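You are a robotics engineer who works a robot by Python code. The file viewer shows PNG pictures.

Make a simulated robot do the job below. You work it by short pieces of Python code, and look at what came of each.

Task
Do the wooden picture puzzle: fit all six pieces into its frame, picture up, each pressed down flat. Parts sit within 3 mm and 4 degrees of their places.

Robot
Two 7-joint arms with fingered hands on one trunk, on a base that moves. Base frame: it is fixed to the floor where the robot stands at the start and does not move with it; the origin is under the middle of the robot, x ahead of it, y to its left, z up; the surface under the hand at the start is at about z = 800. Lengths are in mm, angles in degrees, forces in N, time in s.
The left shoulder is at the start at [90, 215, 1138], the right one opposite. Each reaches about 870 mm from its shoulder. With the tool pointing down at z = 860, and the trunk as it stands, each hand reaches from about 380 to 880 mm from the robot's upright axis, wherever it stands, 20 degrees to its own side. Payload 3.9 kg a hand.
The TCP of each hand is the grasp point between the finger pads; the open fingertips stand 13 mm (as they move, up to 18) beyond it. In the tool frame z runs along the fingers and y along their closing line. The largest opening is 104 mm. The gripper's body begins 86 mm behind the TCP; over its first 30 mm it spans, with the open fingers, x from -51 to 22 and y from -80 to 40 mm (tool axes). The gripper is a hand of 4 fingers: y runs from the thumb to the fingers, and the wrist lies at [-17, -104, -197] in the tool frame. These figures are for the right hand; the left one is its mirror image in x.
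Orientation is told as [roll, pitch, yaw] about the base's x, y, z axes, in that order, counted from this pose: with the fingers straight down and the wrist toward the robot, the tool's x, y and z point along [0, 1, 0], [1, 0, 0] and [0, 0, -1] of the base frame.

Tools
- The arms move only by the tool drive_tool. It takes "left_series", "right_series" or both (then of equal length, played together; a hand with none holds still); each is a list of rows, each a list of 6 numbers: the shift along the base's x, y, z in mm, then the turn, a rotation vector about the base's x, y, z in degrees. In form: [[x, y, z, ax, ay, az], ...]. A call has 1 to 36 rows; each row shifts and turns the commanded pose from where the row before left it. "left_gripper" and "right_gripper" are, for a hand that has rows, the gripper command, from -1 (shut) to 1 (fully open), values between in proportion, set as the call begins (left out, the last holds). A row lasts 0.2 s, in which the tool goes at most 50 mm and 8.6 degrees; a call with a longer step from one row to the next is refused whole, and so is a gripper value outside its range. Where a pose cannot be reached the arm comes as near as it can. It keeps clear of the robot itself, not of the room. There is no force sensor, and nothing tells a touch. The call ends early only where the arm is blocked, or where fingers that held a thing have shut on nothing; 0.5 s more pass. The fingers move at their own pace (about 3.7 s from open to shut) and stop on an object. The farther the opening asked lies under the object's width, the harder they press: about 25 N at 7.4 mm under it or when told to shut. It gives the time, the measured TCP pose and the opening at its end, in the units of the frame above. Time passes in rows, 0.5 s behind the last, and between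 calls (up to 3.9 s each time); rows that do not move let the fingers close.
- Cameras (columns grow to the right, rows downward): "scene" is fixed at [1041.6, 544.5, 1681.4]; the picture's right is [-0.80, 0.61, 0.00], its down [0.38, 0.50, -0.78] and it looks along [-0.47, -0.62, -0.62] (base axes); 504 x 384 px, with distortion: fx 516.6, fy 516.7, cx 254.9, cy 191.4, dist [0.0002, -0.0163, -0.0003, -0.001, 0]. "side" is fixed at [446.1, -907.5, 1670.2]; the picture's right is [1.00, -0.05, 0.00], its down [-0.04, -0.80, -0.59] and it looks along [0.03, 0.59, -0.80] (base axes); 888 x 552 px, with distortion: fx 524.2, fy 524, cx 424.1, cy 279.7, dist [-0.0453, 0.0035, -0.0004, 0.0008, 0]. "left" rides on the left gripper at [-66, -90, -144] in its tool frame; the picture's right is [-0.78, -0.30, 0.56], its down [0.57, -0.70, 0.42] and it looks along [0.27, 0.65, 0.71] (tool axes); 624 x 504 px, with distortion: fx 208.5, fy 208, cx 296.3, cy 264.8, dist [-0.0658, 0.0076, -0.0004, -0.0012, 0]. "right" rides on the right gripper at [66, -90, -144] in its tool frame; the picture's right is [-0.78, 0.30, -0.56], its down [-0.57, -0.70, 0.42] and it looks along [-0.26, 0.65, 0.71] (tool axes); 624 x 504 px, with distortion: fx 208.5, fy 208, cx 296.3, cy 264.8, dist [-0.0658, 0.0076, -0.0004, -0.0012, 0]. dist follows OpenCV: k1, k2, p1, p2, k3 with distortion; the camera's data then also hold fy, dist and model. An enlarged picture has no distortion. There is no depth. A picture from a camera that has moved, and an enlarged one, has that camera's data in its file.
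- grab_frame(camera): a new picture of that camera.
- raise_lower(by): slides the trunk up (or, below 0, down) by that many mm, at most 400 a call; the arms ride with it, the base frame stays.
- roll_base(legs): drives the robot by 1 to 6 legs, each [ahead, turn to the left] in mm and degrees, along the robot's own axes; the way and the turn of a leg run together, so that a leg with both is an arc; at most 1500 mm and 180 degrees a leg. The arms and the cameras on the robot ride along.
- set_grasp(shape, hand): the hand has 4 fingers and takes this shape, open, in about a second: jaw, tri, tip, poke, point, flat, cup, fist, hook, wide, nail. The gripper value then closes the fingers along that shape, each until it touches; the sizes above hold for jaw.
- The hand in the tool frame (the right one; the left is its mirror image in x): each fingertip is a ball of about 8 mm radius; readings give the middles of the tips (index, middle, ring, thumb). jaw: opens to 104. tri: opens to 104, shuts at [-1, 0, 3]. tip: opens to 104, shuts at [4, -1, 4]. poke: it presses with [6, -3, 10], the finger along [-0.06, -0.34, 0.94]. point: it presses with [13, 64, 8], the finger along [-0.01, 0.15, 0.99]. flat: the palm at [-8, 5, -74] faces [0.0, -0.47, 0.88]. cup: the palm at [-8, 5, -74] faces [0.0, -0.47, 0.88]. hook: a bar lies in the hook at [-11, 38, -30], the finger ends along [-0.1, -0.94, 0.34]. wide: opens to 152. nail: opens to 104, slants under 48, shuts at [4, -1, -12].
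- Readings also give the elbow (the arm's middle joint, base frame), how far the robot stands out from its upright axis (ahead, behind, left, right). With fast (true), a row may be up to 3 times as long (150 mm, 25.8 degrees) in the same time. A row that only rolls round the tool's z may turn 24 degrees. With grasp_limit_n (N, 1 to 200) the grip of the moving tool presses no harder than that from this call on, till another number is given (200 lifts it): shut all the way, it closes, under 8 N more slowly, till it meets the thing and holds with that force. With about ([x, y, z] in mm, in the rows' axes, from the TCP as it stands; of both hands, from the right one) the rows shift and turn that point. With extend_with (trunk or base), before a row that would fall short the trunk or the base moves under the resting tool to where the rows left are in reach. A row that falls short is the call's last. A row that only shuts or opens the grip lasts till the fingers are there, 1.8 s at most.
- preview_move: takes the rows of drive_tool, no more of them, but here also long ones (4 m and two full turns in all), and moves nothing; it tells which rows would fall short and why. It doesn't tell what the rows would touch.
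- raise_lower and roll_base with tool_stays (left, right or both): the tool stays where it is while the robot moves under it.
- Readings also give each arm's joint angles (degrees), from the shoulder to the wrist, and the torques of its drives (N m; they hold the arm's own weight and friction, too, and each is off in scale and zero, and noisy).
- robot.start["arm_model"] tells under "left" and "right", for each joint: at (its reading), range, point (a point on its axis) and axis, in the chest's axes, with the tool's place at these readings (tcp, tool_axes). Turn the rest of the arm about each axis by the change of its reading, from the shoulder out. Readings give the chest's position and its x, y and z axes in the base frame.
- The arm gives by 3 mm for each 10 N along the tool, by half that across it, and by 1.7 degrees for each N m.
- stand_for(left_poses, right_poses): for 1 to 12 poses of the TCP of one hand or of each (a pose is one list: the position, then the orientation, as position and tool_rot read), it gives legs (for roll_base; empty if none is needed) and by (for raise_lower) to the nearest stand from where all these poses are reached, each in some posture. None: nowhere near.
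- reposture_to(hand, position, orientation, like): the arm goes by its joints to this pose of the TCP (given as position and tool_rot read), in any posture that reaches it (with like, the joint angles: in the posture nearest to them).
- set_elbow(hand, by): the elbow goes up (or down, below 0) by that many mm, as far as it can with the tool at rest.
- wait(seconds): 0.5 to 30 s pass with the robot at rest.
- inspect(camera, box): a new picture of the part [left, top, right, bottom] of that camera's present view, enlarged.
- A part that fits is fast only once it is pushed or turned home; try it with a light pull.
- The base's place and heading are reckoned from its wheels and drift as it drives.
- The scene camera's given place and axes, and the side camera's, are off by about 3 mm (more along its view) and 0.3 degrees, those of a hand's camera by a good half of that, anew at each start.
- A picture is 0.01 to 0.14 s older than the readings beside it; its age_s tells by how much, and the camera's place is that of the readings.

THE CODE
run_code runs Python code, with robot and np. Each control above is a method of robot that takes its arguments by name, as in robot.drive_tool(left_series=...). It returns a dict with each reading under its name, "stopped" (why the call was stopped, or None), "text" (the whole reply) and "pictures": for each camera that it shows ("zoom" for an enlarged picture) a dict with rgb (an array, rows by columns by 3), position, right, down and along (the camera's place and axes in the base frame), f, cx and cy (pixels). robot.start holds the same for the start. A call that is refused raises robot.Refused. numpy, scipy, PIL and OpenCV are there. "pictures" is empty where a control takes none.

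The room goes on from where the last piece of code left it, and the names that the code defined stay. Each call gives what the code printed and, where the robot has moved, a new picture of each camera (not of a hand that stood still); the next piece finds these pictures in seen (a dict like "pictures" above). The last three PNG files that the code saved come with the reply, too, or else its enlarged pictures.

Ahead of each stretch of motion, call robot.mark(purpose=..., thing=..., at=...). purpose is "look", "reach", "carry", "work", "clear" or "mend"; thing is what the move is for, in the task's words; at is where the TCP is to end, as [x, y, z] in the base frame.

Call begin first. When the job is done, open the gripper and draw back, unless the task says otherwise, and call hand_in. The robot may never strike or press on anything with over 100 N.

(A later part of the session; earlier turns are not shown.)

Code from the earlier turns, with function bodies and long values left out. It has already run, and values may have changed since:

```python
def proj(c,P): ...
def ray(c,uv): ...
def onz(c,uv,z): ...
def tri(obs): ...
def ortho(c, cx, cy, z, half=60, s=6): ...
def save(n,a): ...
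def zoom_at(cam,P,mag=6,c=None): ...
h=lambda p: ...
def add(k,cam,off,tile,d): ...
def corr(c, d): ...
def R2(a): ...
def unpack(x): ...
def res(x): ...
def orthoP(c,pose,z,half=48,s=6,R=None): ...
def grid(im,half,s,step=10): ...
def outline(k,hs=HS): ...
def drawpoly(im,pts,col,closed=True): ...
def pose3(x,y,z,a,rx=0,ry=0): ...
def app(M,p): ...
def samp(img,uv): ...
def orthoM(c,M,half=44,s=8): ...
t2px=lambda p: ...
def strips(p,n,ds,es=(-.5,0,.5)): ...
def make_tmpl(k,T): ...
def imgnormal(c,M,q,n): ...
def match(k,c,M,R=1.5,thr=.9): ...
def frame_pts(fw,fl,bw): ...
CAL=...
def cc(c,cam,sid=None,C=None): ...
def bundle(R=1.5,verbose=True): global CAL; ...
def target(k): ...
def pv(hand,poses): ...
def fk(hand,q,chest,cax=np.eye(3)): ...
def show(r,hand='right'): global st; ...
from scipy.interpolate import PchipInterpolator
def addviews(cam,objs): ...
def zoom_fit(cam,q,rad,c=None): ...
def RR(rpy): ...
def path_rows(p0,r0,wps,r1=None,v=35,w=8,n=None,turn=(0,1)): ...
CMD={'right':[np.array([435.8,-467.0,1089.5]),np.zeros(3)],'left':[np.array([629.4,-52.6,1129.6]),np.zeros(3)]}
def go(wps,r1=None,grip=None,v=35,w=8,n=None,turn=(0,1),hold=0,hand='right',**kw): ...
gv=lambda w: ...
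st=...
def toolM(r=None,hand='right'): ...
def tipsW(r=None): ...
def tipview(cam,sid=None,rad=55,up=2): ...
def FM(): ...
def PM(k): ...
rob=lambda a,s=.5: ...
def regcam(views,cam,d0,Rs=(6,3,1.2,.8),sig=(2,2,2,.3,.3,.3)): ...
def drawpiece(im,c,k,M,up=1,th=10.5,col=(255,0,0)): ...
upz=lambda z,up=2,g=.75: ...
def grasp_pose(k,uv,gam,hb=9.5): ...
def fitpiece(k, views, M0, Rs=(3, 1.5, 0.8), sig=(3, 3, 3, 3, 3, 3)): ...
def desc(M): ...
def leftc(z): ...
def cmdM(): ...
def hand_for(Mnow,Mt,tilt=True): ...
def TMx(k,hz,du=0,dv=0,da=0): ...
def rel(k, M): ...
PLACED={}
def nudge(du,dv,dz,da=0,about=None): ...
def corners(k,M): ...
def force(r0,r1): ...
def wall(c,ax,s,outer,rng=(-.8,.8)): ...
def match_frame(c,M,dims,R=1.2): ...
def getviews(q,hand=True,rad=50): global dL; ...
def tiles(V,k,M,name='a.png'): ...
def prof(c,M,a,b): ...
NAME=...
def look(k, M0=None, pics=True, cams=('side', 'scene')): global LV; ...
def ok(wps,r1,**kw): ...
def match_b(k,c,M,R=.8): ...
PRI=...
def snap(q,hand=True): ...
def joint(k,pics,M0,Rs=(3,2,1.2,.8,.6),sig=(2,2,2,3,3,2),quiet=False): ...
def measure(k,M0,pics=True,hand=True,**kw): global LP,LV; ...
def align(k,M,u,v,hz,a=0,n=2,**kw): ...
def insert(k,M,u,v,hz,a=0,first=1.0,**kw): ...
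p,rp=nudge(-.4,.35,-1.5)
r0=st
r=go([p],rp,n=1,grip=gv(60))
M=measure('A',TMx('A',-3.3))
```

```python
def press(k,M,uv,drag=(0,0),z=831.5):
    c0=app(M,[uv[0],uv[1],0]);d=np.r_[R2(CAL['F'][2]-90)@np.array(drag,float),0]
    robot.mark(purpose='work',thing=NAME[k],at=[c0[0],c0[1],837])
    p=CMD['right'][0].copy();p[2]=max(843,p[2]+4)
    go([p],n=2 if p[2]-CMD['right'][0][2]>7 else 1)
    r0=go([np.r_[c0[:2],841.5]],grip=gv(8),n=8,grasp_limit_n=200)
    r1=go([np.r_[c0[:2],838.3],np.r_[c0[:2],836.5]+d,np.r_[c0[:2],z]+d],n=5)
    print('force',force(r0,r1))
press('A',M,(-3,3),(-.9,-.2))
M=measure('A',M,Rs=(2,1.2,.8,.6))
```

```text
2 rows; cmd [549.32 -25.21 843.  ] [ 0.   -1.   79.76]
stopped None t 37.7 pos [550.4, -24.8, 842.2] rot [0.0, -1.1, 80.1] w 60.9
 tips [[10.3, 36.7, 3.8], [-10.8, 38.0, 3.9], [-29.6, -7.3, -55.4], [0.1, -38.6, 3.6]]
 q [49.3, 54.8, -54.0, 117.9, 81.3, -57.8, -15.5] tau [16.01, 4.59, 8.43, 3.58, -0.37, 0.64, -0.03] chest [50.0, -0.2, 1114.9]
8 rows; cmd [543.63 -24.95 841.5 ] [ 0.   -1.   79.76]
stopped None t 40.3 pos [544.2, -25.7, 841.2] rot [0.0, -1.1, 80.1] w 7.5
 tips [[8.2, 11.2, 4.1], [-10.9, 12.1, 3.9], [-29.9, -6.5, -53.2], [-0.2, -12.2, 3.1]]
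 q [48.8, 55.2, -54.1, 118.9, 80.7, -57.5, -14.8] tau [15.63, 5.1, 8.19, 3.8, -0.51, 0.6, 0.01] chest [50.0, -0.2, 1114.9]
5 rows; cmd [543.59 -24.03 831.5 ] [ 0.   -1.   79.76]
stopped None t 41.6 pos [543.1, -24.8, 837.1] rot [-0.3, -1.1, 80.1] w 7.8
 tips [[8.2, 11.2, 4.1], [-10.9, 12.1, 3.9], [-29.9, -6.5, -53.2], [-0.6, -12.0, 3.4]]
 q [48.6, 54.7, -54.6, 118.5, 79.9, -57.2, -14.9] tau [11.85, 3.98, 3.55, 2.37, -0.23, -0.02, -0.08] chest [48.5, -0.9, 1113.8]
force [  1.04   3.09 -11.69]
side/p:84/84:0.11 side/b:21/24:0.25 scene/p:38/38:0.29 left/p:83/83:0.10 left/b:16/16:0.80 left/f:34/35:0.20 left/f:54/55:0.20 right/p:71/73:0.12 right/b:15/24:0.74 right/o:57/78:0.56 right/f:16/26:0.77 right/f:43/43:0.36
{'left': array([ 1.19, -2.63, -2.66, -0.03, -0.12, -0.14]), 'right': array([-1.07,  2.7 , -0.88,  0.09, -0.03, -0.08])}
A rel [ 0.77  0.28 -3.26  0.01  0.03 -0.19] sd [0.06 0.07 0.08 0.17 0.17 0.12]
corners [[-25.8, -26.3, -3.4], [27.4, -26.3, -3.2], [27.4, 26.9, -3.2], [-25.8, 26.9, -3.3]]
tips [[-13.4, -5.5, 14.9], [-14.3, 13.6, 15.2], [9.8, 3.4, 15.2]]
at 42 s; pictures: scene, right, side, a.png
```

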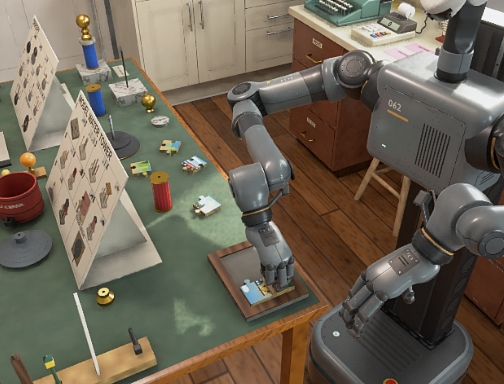

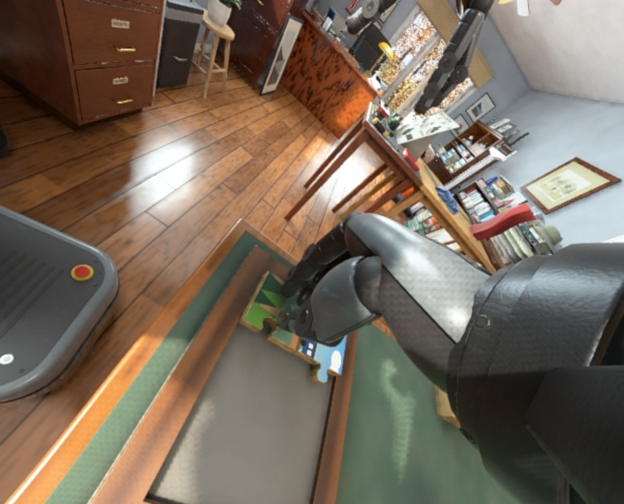

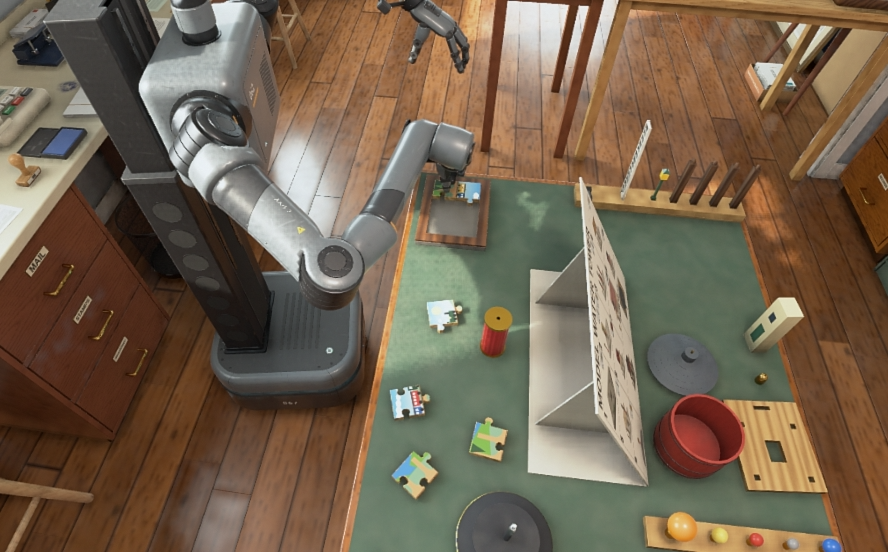

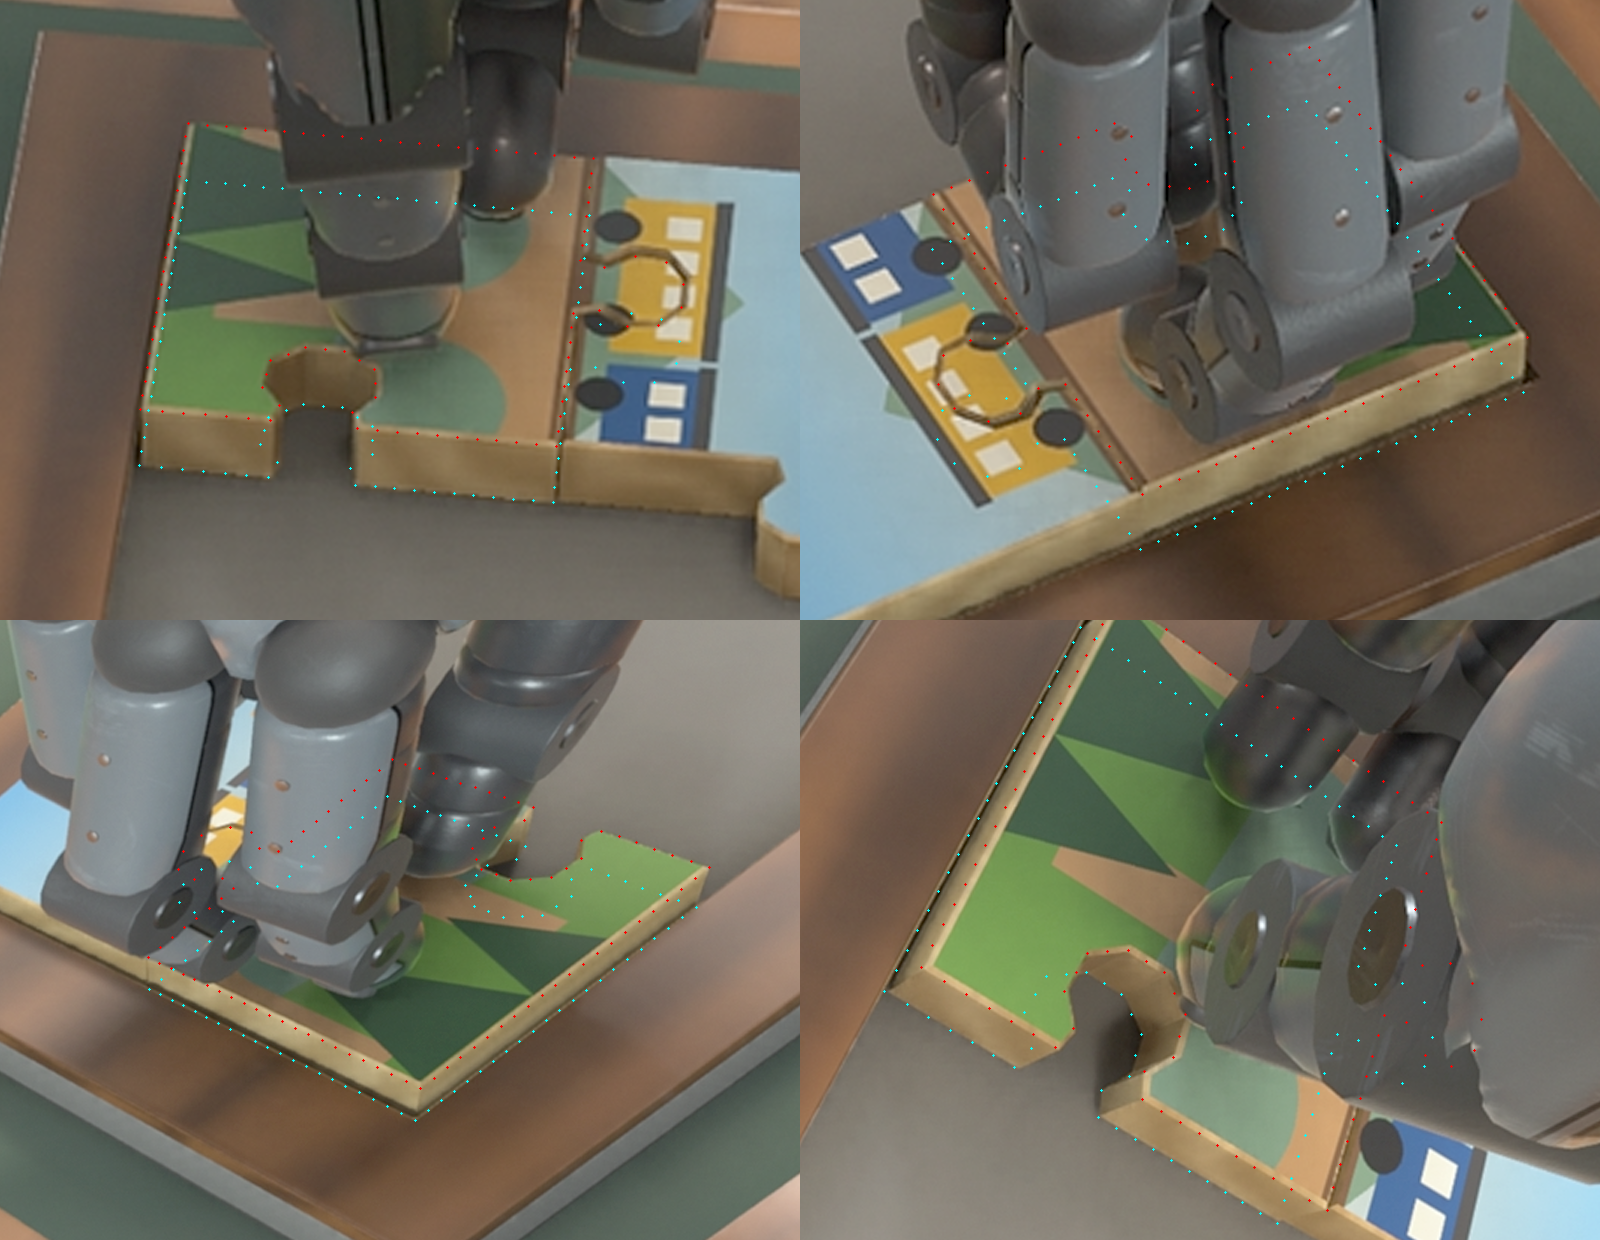

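```python
PLACED['A']=M
def look(k,M0=None,pics=True,cams=('side','scene')):
    global LV,MH
    M0=PM(k) if M0 is None else M0;q=M0[:3,3]
    V={cam:cc(zoom_fit(cam,q,52),cam) for cam in cams+('right',)};LV=V
    M,n_,e_=fitpiece(k,[V[c] for c in cams],M0,(3,2,1.2,.8),sig=(1,1,.05,.05,.05,1));print(k,'fixed',desc(M),n_,e_)
    MH,n_,e_=fitpiece(k,[V['right']],M,(5,3,2,1.2,.8),sig=(2,2,2,.2,.2,1));print(k,'hand ',desc(MH),n_,e_)
    print('tips in piece',app(np.linalg.inv(M),tipsW())[[0,1,3]].round(1).tolist())
    print('tips in piece (hand cam)',app(np.linalg.inv(MH),tipsW())[[0,1,3]].round(1).tolist())
    if pics: tiles(V,k,M)
    return M
def survey():
    for k in list(PLACED):
        q=PLACED[k][:3,3];V=[cc(zoom_fit(cam,q,50),cam) for cam in('side','scene')]
        M,n_,e_=fitpiece(k,V,PLACED[k],(2,1.2,.8),sig=(1,1,.3,.3,.3,1));PLACED[k]=M;print('placed',k,rel(k,M),n_,e_)
def leave(k):
    p=CMD['right'][0]+[0,0,14];robot.mark(purpose='clear',thing=NAME[k],at=p.tolist());go([p],n=1)
leave('A')
g,psi=grasp_pose('F',(0,1.0),90);g[2]=814.9;print(g,psi)
wps=[[525,-120,875],[455,-540,868],g+[0,6,34],g+[0,0,14]];ok(wps,[0,-1,psi],v=46,w=8.4,turn=(0,.9))
robot.mark(purpose='reach',thing=NAME['F'],at=g.tolist())
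r=go(wps,[0,-1,psi],grip=gv(66),v=46,w=8.4,turn=(0,.9))
survey();M=look('F')
```

```text
1 rows; cmd [543.59 -24.03 845.5 ] [ 0.   -1.   79.76]
stopped None t 42.2 pos [544.1, -23.9, 843.9] rot [0.0, -1.0, 80.0] w 7.3
 tips [[8.2, 11.2, 4.1], [-10.9, 12.1, 3.9], [-29.9, -6.5, -53.2], [-0.6, -12.0, 3.4]]
 q [49.1, 55.1, -53.8, 119.0, 80.9, -58.0, -14.5] tau [16.17, 5.38, 8.13, 3.63, -0.38, 0.55, -0.07] chest [50.2, 0.0, 1113.2]
[ 445.46 -662.62  814.9 ] -44.17134420226381
25 rows; cmd [ 445.46 -662.62  828.9 ] [  0.    -1.   -44.17]
stopped None t 47.4 pos [445.0, -663.0, 829.0] rot [0.0, -0.8, -44.1] w 67.0
 tips [[9.4, 40.5, 3.6], [-10.9, 41.5, 4.4], [-29.9, -6.5, -53.2], [-0.1, -41.6, 2.7]]
 q [30.0, 122.8, -82.3, 108.8, 40.4, -17.1, 96.8] tau [7.02, 14.09, 5.44, -3.1, -0.26, -0.07, -0.03] chest [49.9, 0.4, 1112.2]
placed B [ 0.28  0.02 -3.24  0.72  0.04 -0.01] [200, 200] 0.14
placed A [ 0.89  0.24 -3.18 -0.02  0.07 -0.07] [175, 176] 0.09
F fixed [ 444.63 -662.    813.57 -134.15    0.      0.  ] [8, 151] 0.09
F hand  [ 443.43 -662.78  812.78 -134.2     0.02   -0.05] [149] 0.04
tips in piece [[-9.0, 41.5, 12.4], [11.3, 42.5, 11.6], [0.6, -40.6, 12.2]]
tips in piece (hand cam) [[-10.4, 41.8, 13.2], [9.9, 42.9, 12.4], [-0.8, -40.3, 13.0]]
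at 47 s; pictures: scene, right, side, a.png
```

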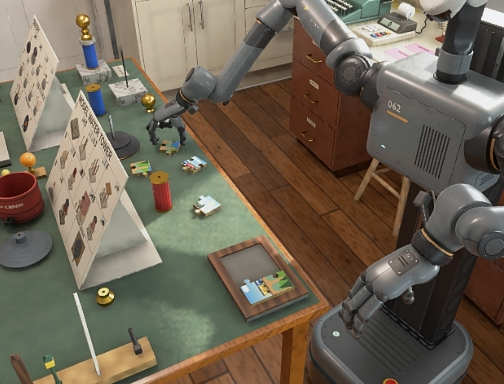

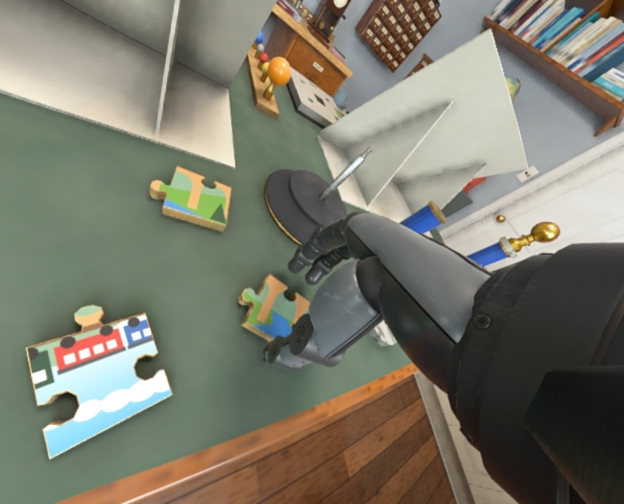

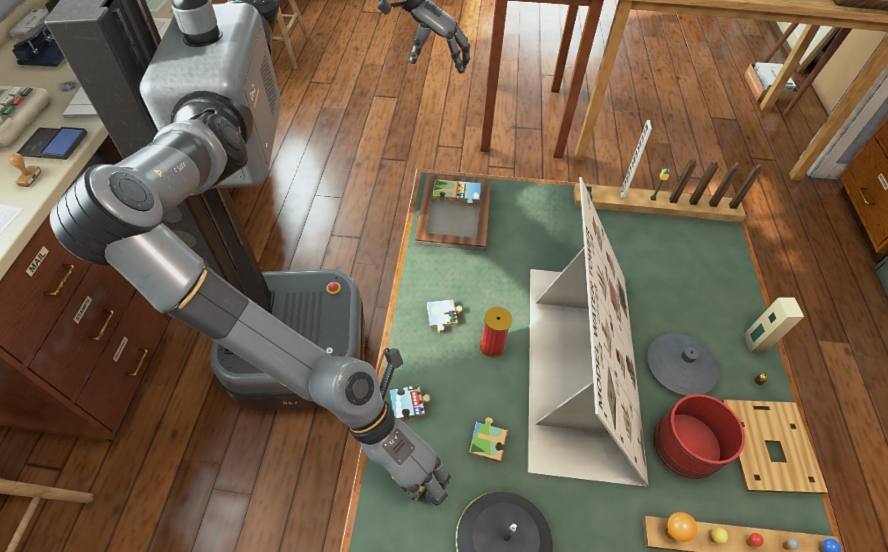

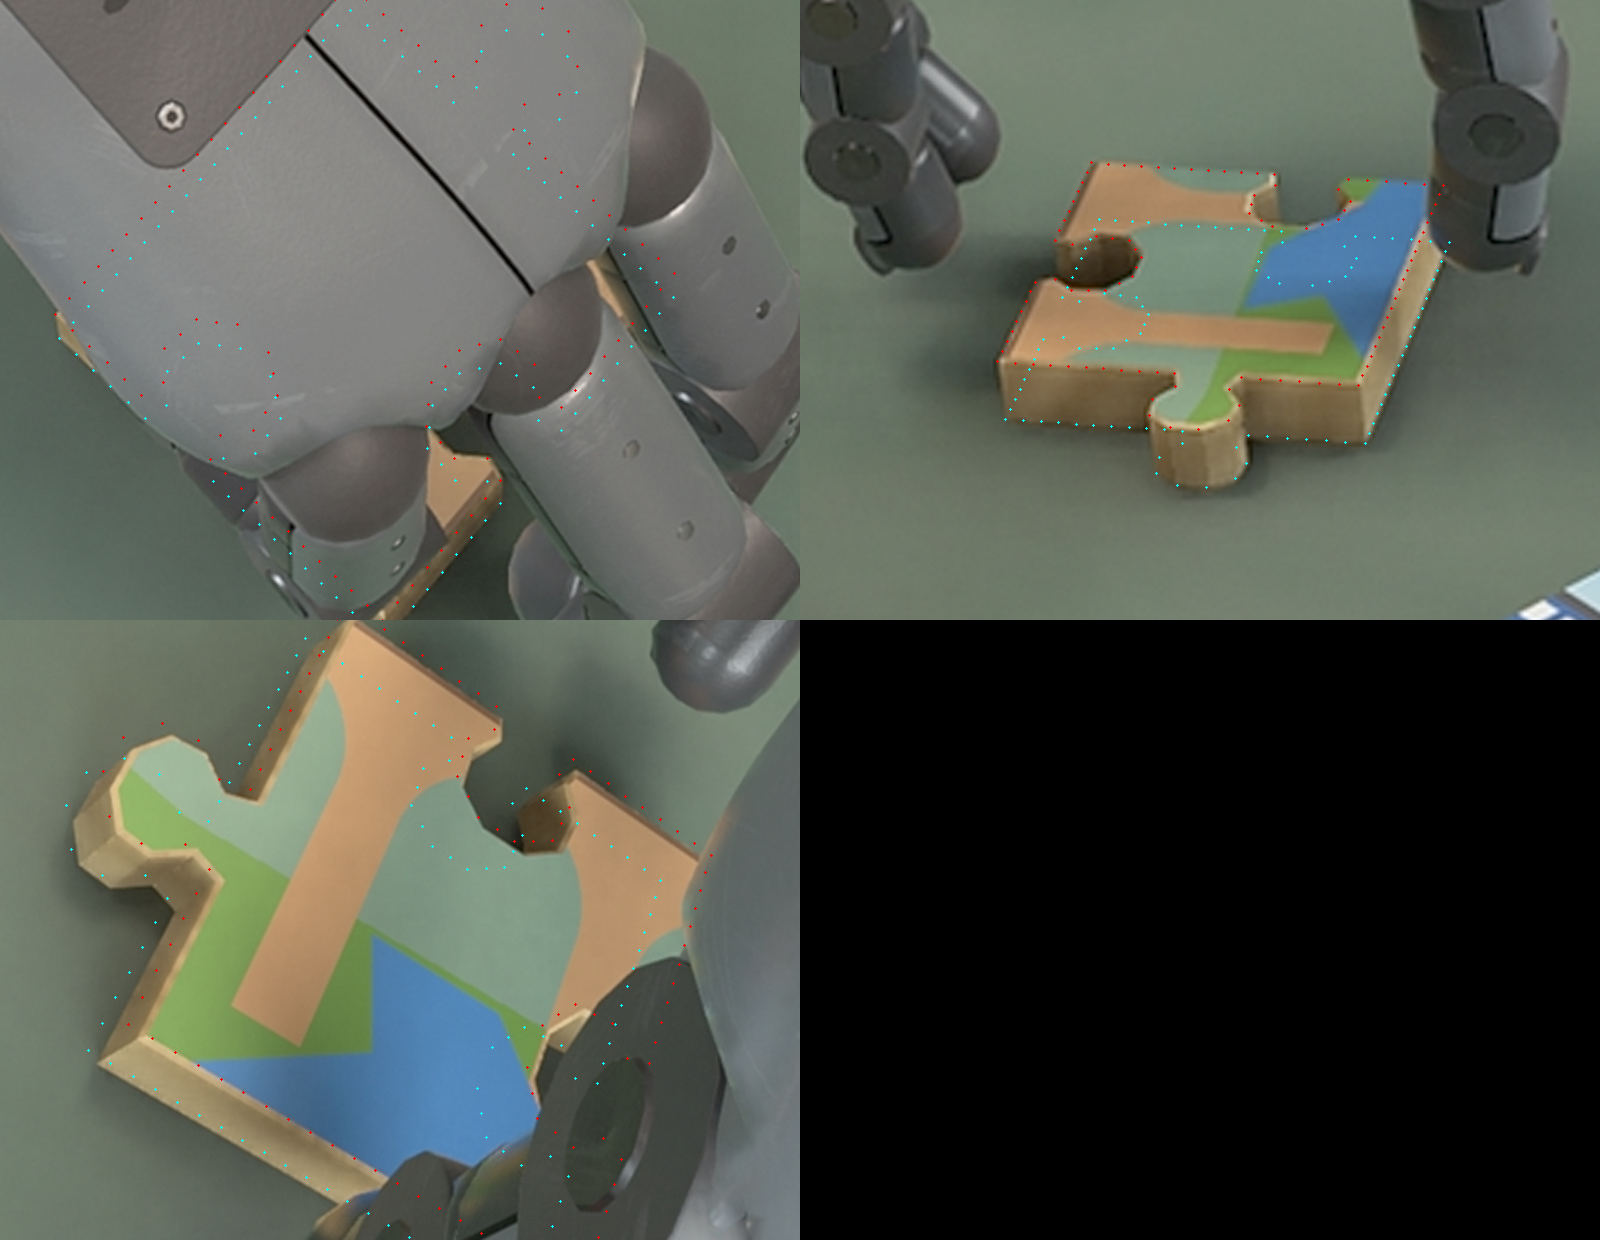

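```python
g[2]=813.8
r=go([g],v=9)
r=go([g],grip=-1,n=1,hold=1,grasp_limit_n=5)
M=look('F',M,cams=('scene',))
```

```text
2 rows; cmd [ 445.46 -662.62  813.8 ] [  0.    -1.   -44.17]
stopped None t 48.2 pos [444.4, -663.0, 812.9] rot [0.0, -0.9, -44.1] w 67.0
 tips [[9.4, 40.5, 3.6], [-10.9, 41.5, 4.4], [-29.9, -6.5, -53.2], [-0.1, -41.6, 2.7]]
 q [31.1, 120.8, -85.0, 107.3, 34.7, -16.6, 101.7] tau [6.26, 13.63, 5.66, -3.49, -0.02, -0.11, -0.1] chest [49.9, 0.4, 1112.2]
2 rows; cmd [ 445.46 -662.62  813.8 ] [  0.    -1.   -44.17]
stopped None t 49.9 pos [444.7, -663.1, 813.0] rot [0.0, -0.9, -44.1] w 48.2
 tips [[9.6, 31.4, 4.6], [-10.7, 30.3, 4.0], [-30.3, -7.4, -58.6], [0.1, -35.1, 2.6]]
 q [31.0, 120.7, -84.9, 107.3, 35.0, -16.6, 101.5] tau [6.32, 14.21, 5.45, -2.61, -0.12, -0.12, 0.01] chest [49.9, 0.4, 1112.2]
F fixed [ 444.52 -662.42  813.57 -134.47   -0.01    0.  ] [153] 0.15
F hand  [ 444.35 -661.86  813.81 -134.5    -0.16    0.04] [133] 0.08
tips in piece [[-9.4, 32.0, -4.7], [10.9, 31.0, -4.1], [0.5, -34.4, -3.7]]
tips in piece (hand cam) [[-9.2, 32.5, -4.9], [11.1, 31.5, -4.4], [0.8, -33.9, -3.9]]
at 50 s; pictures: scene, right, side, a.png
```

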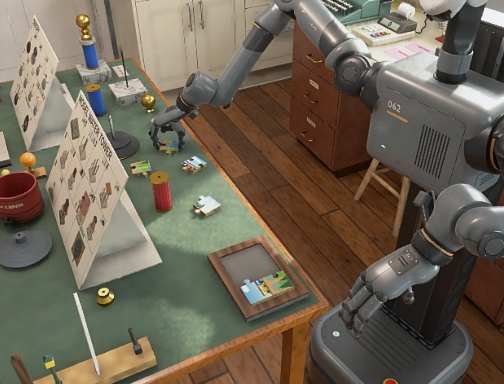

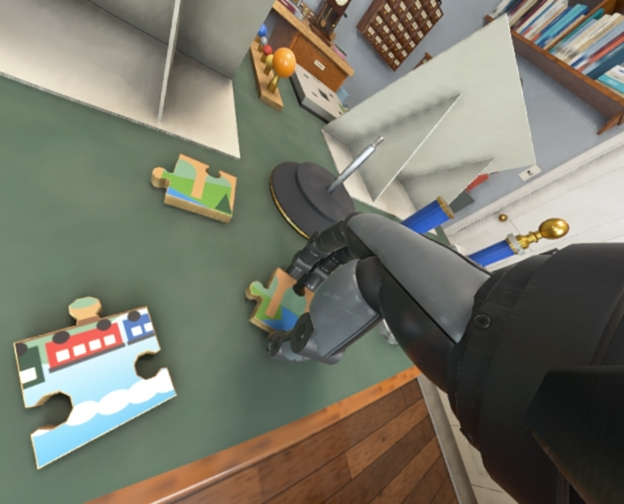

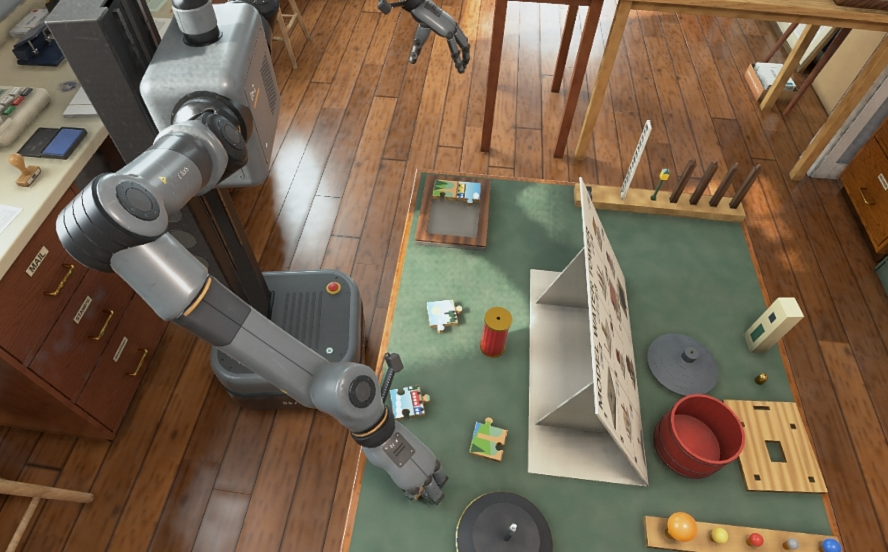

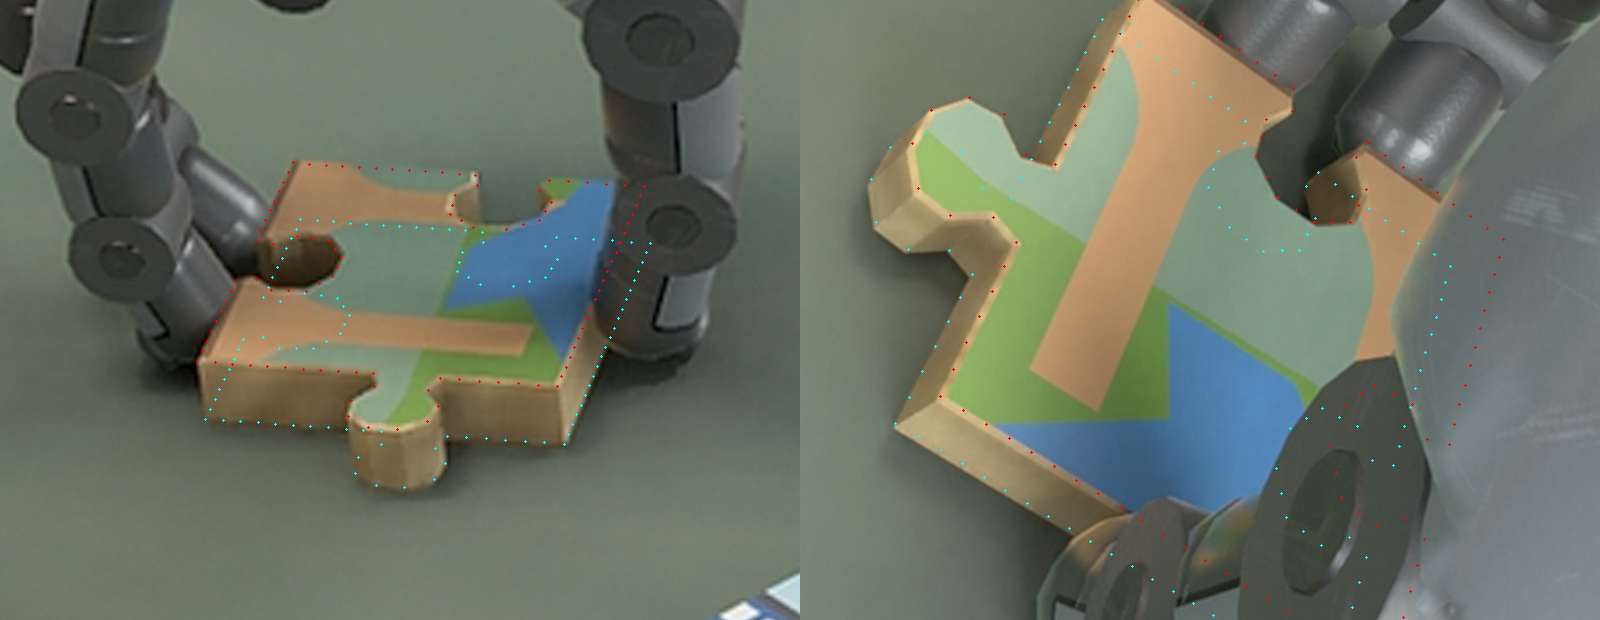

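```python
Hh=np.linalg.inv(cmdM())@M
p,rp=hand_for(M,TMx('F',11,.7,.2),tilt=False);print(p,rp)
p0=CMD['right'][0];wps=[p0+[0,2,16],p0+[4,50,40],p+[-10,-60,16],p];ok(wps,rp,v=44,turn=(.15,.85))
robot.mark(purpose='carry',thing=NAME['F'],at=(p-[0,0,11]).tolist())
r=go(wps,rp,v=44,turn=(.15,.85))
OCC=['B','A','F'];M=measure('F',cmdM()@Hh)
```

```text
[531.52 -79.94 840.01] [ 0.   -1.   -9.82]
Traceback (most recent call last):
  File "code39", line 4, in <module>
    p0=CMD['right'][0];wps=[p0+[0,2,16],p0+[4,50,40],p+[-10,-60,16],p];ok(wps,rp,v=44,turn=(.15,.85))
                                                                       ~~^^^^^^^^^^^^^^^^^^^^^^^^^^^^
  File "code31", line 4, in ok
    if 'every row' not in t: raise Exception(t)
                             ^^^^^^^^^^^^^^^^^^
Exception: right hand would fall short: row 21, 22, 23, 24, 25 (row 21: joint 1, 2 at its end (1 is at the shoulder); short by 21.0 mm and 1.0 degrees; another posture of the arm reaches the last pose; with extend_with the robot looks for a place from which the rows are in reach)
at 50 s; pictures: scene, side
```

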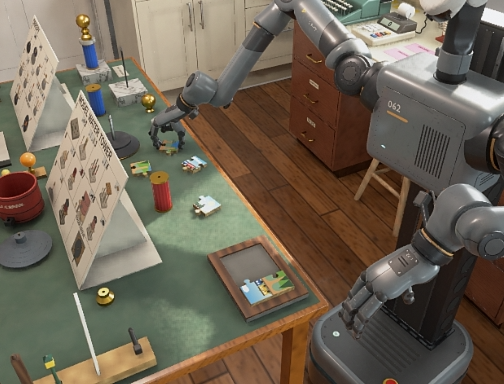

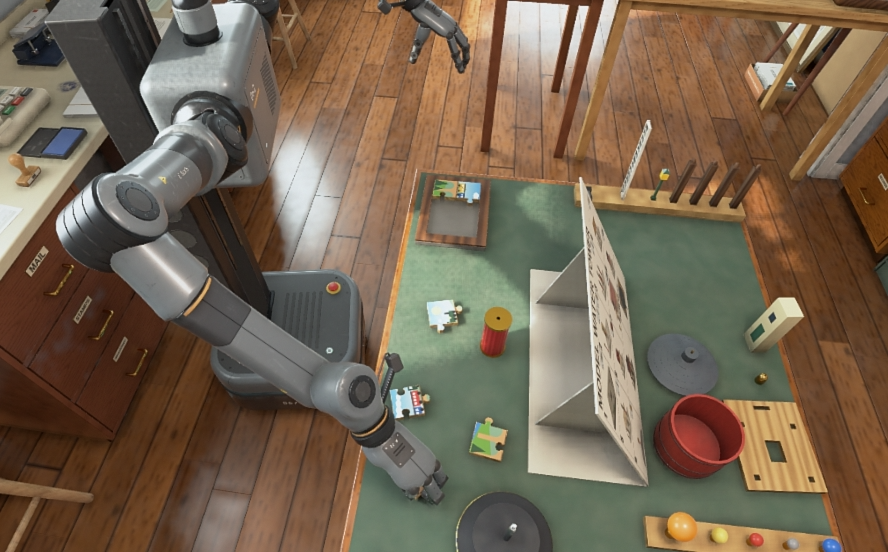

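```python
def tr(rows): return robot.preview_move(right_series=rows)['text'].split('\n')[0][:130]
print(st['right_elbow'])
for name,w_,tu in [('early',wps,(.1,.4)),('late',wps,(.5,.95)),('high',[p0+[0,2,16],p0+[20,80,90],[560,-300,960],p+[0,-30,30],p],(.1,.6)),('out',[p0+[0,2,16],p0+[10,50,40],[490,-420,865],[560,-250,865],p+[0,-30,14],p],(.1,.5))]:
    print(name,tr(path_rows(*CMD['right'],w_,rp,v=46,w=8.4,turn=tu)))
for ymid in (20,45):
    rows=path_rows(*CMD['right'],wps,None,n=24);rows=np.array(rows)
    yaw=PchipInterpolator([0,2,13,23,24],[-44.17,-44.17,ymid,rp[2],rp[2]])(np.arange(25));rows[:,5]=np.diff(yaw);print(ymid,abs(rows[:,5]).max(),tr(rows.tolist()))
```

```text
[113.6, -488.6, 1233.5]
early right hand would fall short: row 20, 21, 22, 23, 24 (row 20: joint 1, 2 at its end (1 is at the shoulder); short by 15.0 mm and 0.
late every row is in reach
high every row is in reach
out every row is in reach
20 8.726348610067625 every row is in reach
45 12.126048084147264 every row is in reach
at 50 s; pictures: scene, side
```

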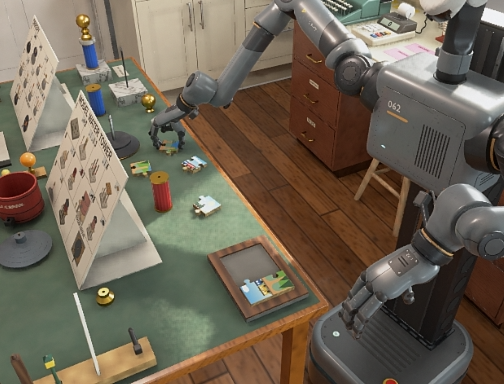

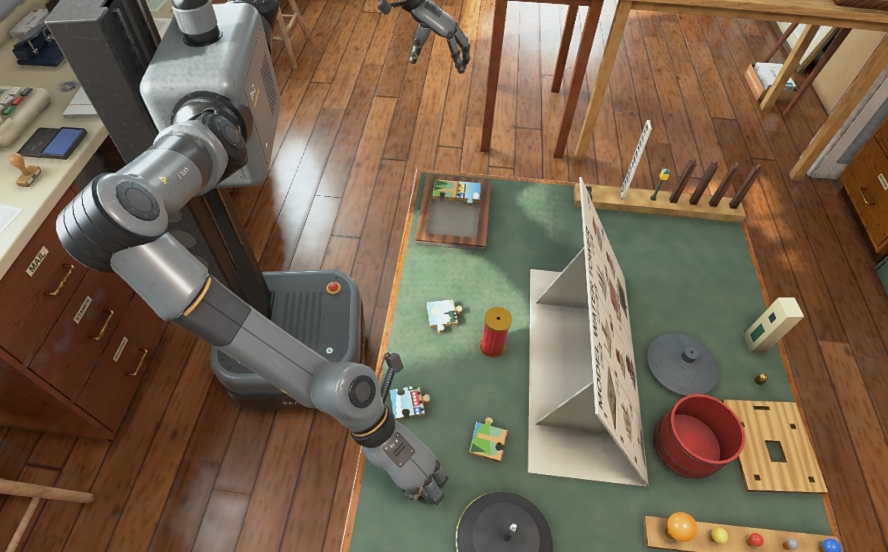

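```python
wps=[p0+[0,2,16],p0+[8,50,38],[485,-420,862],[540,-240,860],p+[0,-30,12],p];ok(wps,rp,v=46,turn=(.4,.9))
robot.mark(purpose='carry',thing=NAME['F'],at=(p-[0,0,11]).tolist())
r=go(wps,rp,v=46,turn=(.4,.9));print(r['right_elbow'])
OCC=['B','A','F'];M=measure('F',cmdM()@Hh)
```

```text
22 rows; cmd [531.52 -79.94 840.01] [ 0.   -1.   -9.82]
stopped None t 54.6 pos [532.2, -81.2, 837.6] rot [-0.1, -1.1, -9.9] w 48.0
 tips [[9.6, 31.4, 4.6], [-10.7, 30.3, 4.0], [-30.0, -5.6, -61.8], [0.1, -35.1, 2.6]]
 q [54.6, 57.5, -75.3, 134.6, 27.3, -90.6, 99.8] tau [13.58, 4.51, 7.25, 3.88, -1.25, -0.02, 0.0] chest [50.0, 0.5, 1112.1]
[335.1, -418.8, 1043.2]
side/p:69/69:0.14 side/b:33/42:0.48 scene/p:141/141:0.10 scene/b:52/55:0.16 left/p:155/155:0.05 left/b:38/40:0.23 left/o:45/45:0.09 left/o:111/111:0.11 left/f:50/55:0.19 left/o:200/200:0.09 left/o:159/159:0.12 left/f:36/38:0.16 left/o:76/76:0.08 left/o:92/93:0.13 right/p:133/133:0.06 right/b:28/28:0.36 right/o:47/47:0.11 right/o:89/89:0.15 right/f:24/24:0.32 right/f:39/40:0.16 right/f:24/26:0.10 right/f:5/5:0.31
{'left': array([ 0.99, -2.72, -1.55, -0.04, -0.11, -0.15]), 'right': array([ 0.72,  1.24, -0.6 ,  0.05,  0.04, -0.04])}
F rel [ 2.9   0.59 11.07 -0.09  0.72 -1.93] sd [0.04 0.05 0.05 0.1  0.11 0.06]
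corners [[-23.4, -25.8, 9.8], [29.8, -25.9, 11.6], [29.9, 27.3, 12.3], [-23.3, 27.4, 10.5]]
tips [[-8.4, 33.3, 15.3], [11.9, 32.3, 15.9], [1.3, -33.1, 16.0]]
at 55 s; pictures: scene, right, side, a.png
```

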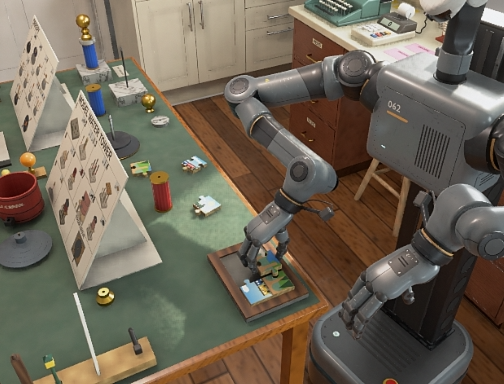

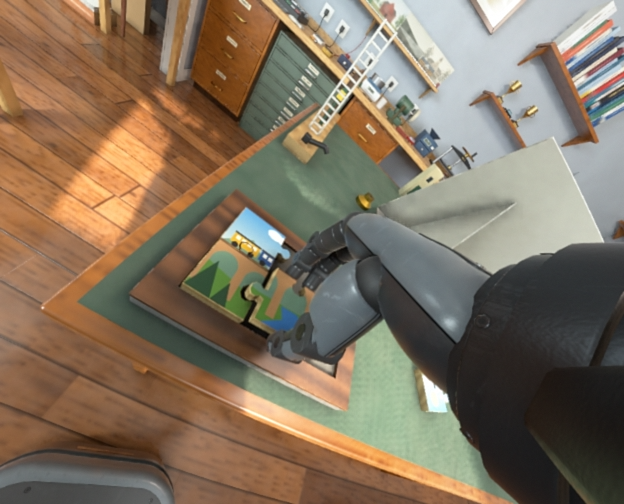

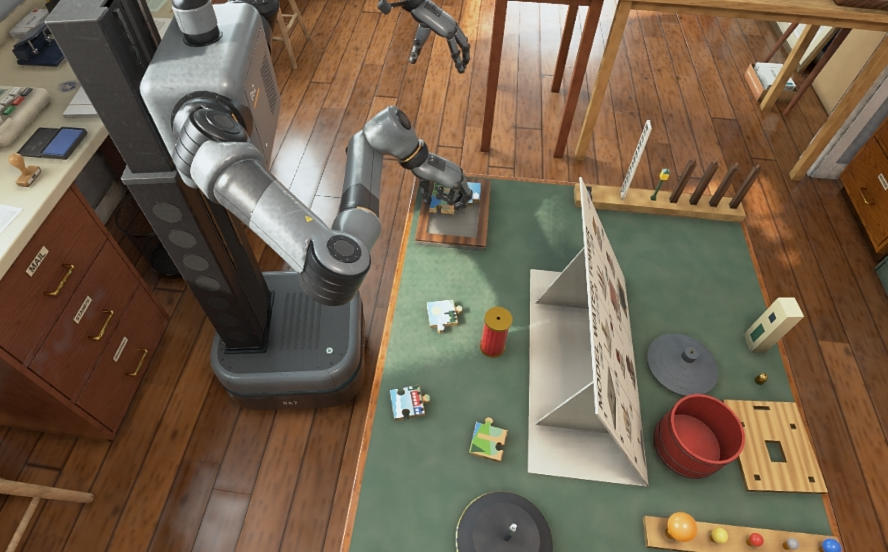

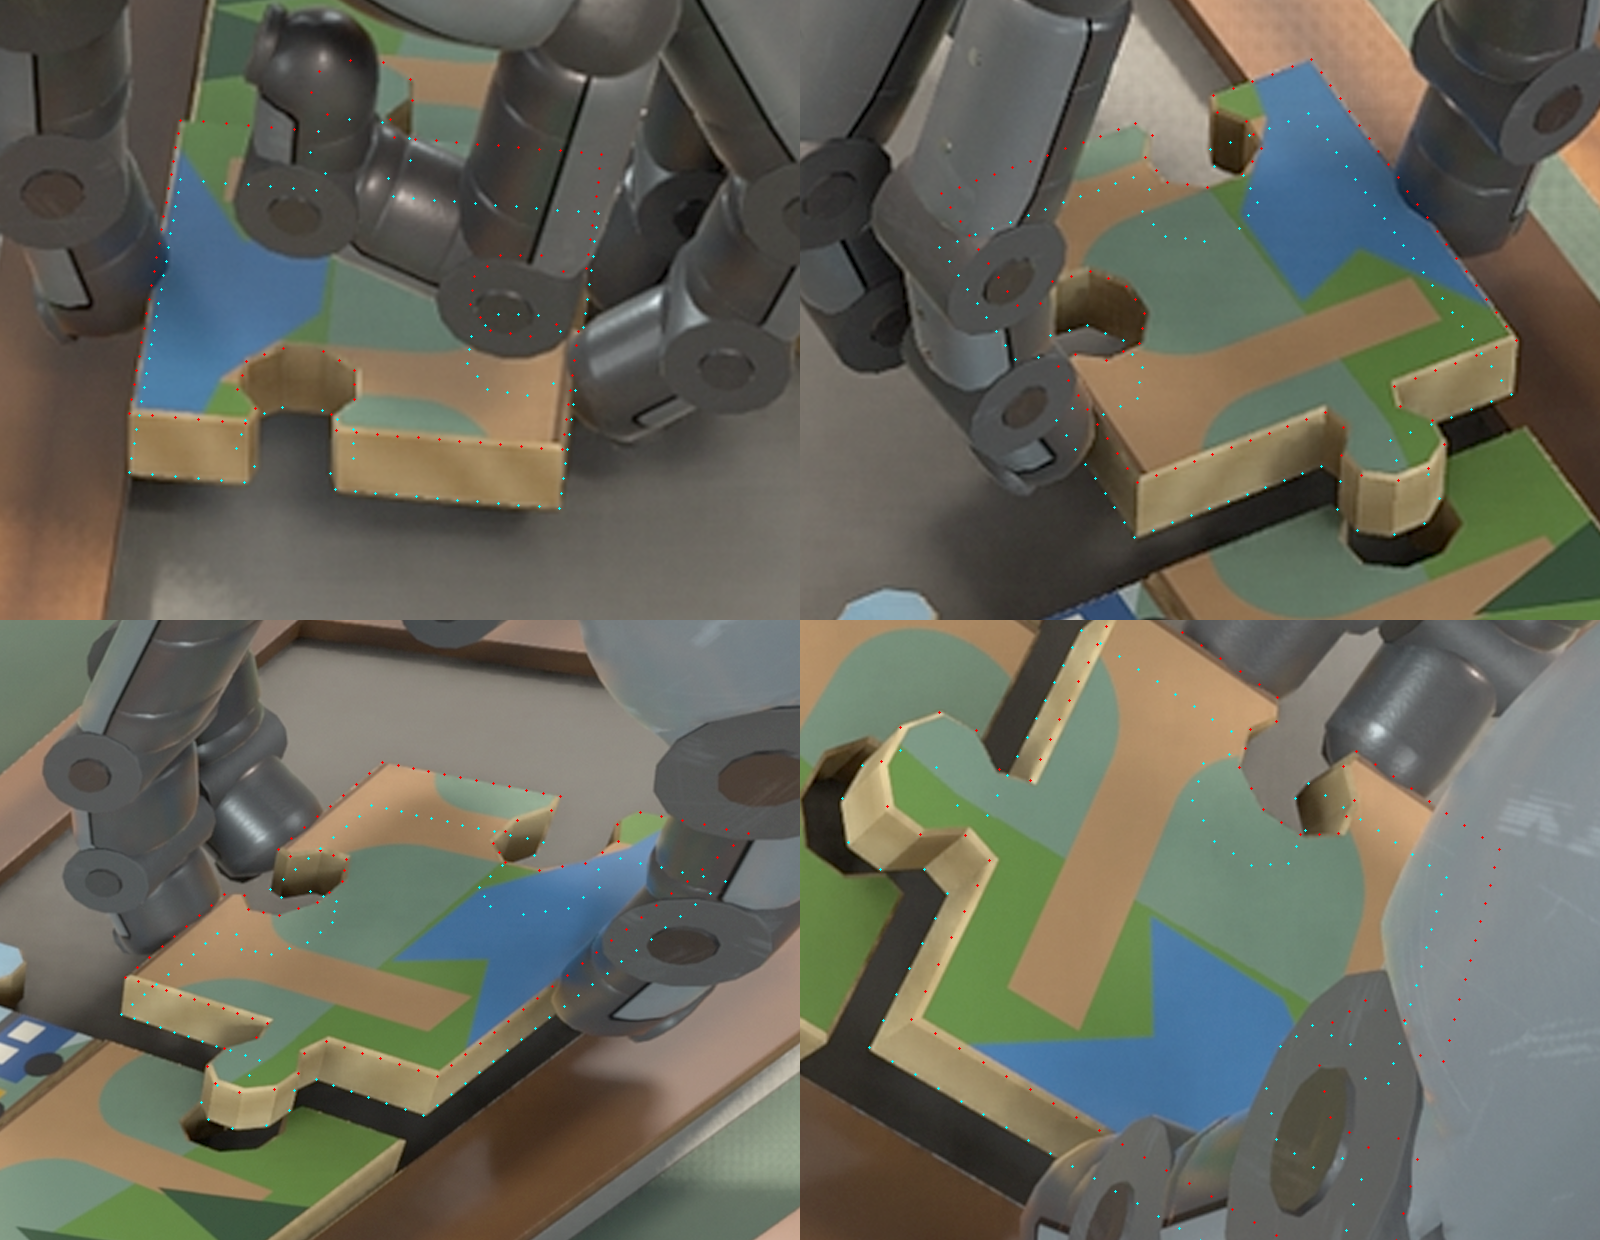

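```python
def align3(k,M,u,v,hz,a=0,n=2,**kw):
    Hh=np.linalg.inv(cmdM())@M;p,rp=hand_for(M,TMx(k,hz,u,v,a))
    go([p],rp,n=n);return measure(k,cmdM()@Hh,Rs=(2,1.2,.8,.6),**kw)
M=align3('F',M,.6,.2,9.4,pics=False);save('a.png',np.zeros((8,8,3)))
```

```text
2 rows; cmd [531.55 -77.62 838.43] [ 1.93 -0.29 -9.76]
stopped None t 55.3 pos [532.0, -78.3, 837.6] rot [1.8, 0.0, -9.9] w 48.1
 tips [[9.6, 31.4, 4.6], [-10.7, 30.3, 4.0], [-29.5, -5.3, -63.2], [1.1, -34.4, 2.8]]
 q [53.7, 58.1, -74.3, 134.6, 27.9, -88.5, 100.1] tau [13.64, 4.33, 7.33, 4.25, -1.14, -0.02, -0.1] chest [50.0, 0.5, 1112.1]
side/p:60/60:0.11 side/b:37/41:0.25 scene/p:143/143:0.10 scene/b:49/55:0.23 left/p:157/157:0.07 left/b:38/39:0.23 left/o:45/45:0.08 left/o:115/115:0.13 left/f:49/54:0.18 left/o:200/200:0.08 left/o:158/158:0.11 left/f:29/34:0.10 left/o:76/76:0.07 left/o:89/89:0.11 right/p:134/134:0.05 right/b:28/28:0.38 right/o:45/45:0.15 right/o:90/91:0.16 right/f:23/23:0.37 right/f:44/44:0.18 right/f:24/26:0.27 right/f:6/6:0.18
{'left': array([ 0.95, -2.63, -1.35, -0.04, -0.09, -0.18]), 'right': array([ 0.42,  1.17,  0.02,  0.09,  0.05, -0.  ])}
F rel [-0.01  0.12  9.72 -1.07 -0.66  2.41] sd [0.04 0.05 0.05 0.09 0.11 0.06]
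corners [[-27.5, -26.1, 11.2], [25.6, -27.1, 8.9], [26.6, 26.1, 8.3], [-26.5, 27.1, 10.5]]
tips [[-11.4, 32.6, 15.0], [8.9, 31.5, 15.0], [-2.6, -33.2, 16.6]]
at 55 s; pictures: scene, side, a.png
```

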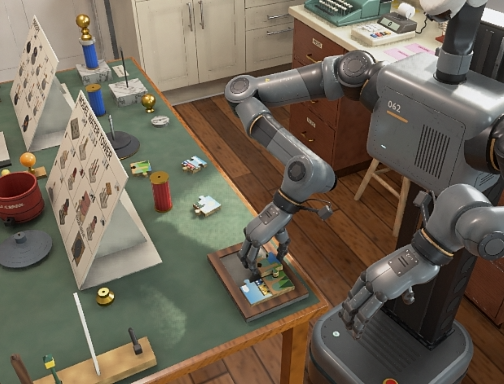

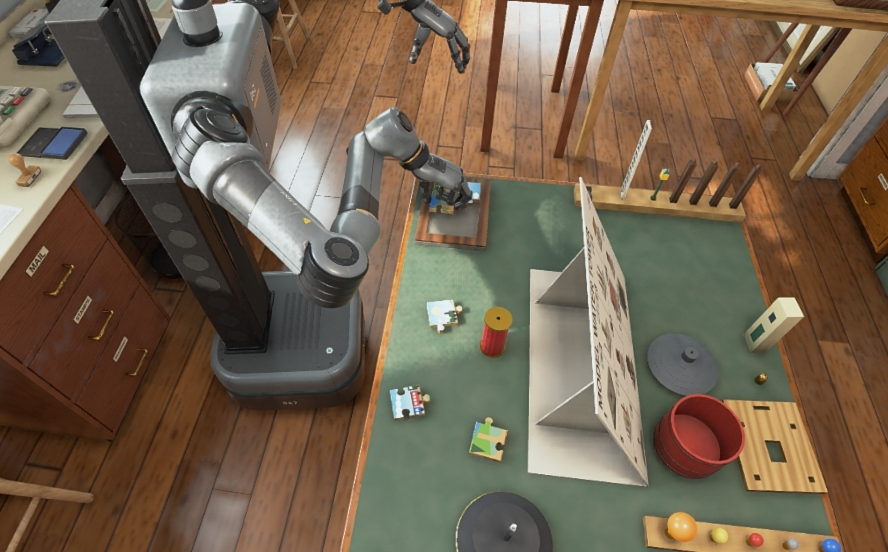

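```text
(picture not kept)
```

```python
M=measure('F',M,Rs=(2,1.2,.8,.6))
```

```text
side/p:60/60:0.11 side/b:38/42:0.28 scene/p:143/143:0.10 scene/b:50/55:0.21 left/p:156/156:0.07 left/b:39/40:0.27 left/o:45/45:0.08 left/o:116/116:0.14 left/f:49/54:0.18 left/o:200/200:0.08 left/o:161/161:0.12 left/f:30/34:0.10 left/o:76/76:0.07 left/o:90/90:0.13 right/p:134/134:0.05 right/b:28/28:0.30 right/o:45/46:0.16 right/o:93/93:0.14 right/f:23/23:0.36 right/f:44/44:0.17 right/f:24/26:0.28 right/f:6/6:0.20
{'left': array([ 0.94, -2.64, -1.36, -0.04, -0.09, -0.18]), 'right': array([ 0.4 ,  1.19,  0.03,  0.09,  0.06, -0.  ])}
F rel [-0.01  0.12  9.72 -1.07 -0.65  2.41] sd [0.04 0.05 0.05 0.09 0.11 0.06]
corners [[-27.5, -26.1, 11.2], [25.6, -27.1, 8.9], [26.6, 26.1, 8.3], [-26.5, 27.1, 10.5]]
tips [[-11.4, 32.6, 15.0], [8.9, 31.5, 15.0], [-2.6, -33.2, 16.6]]
at 55 s; pictures: a.png
```

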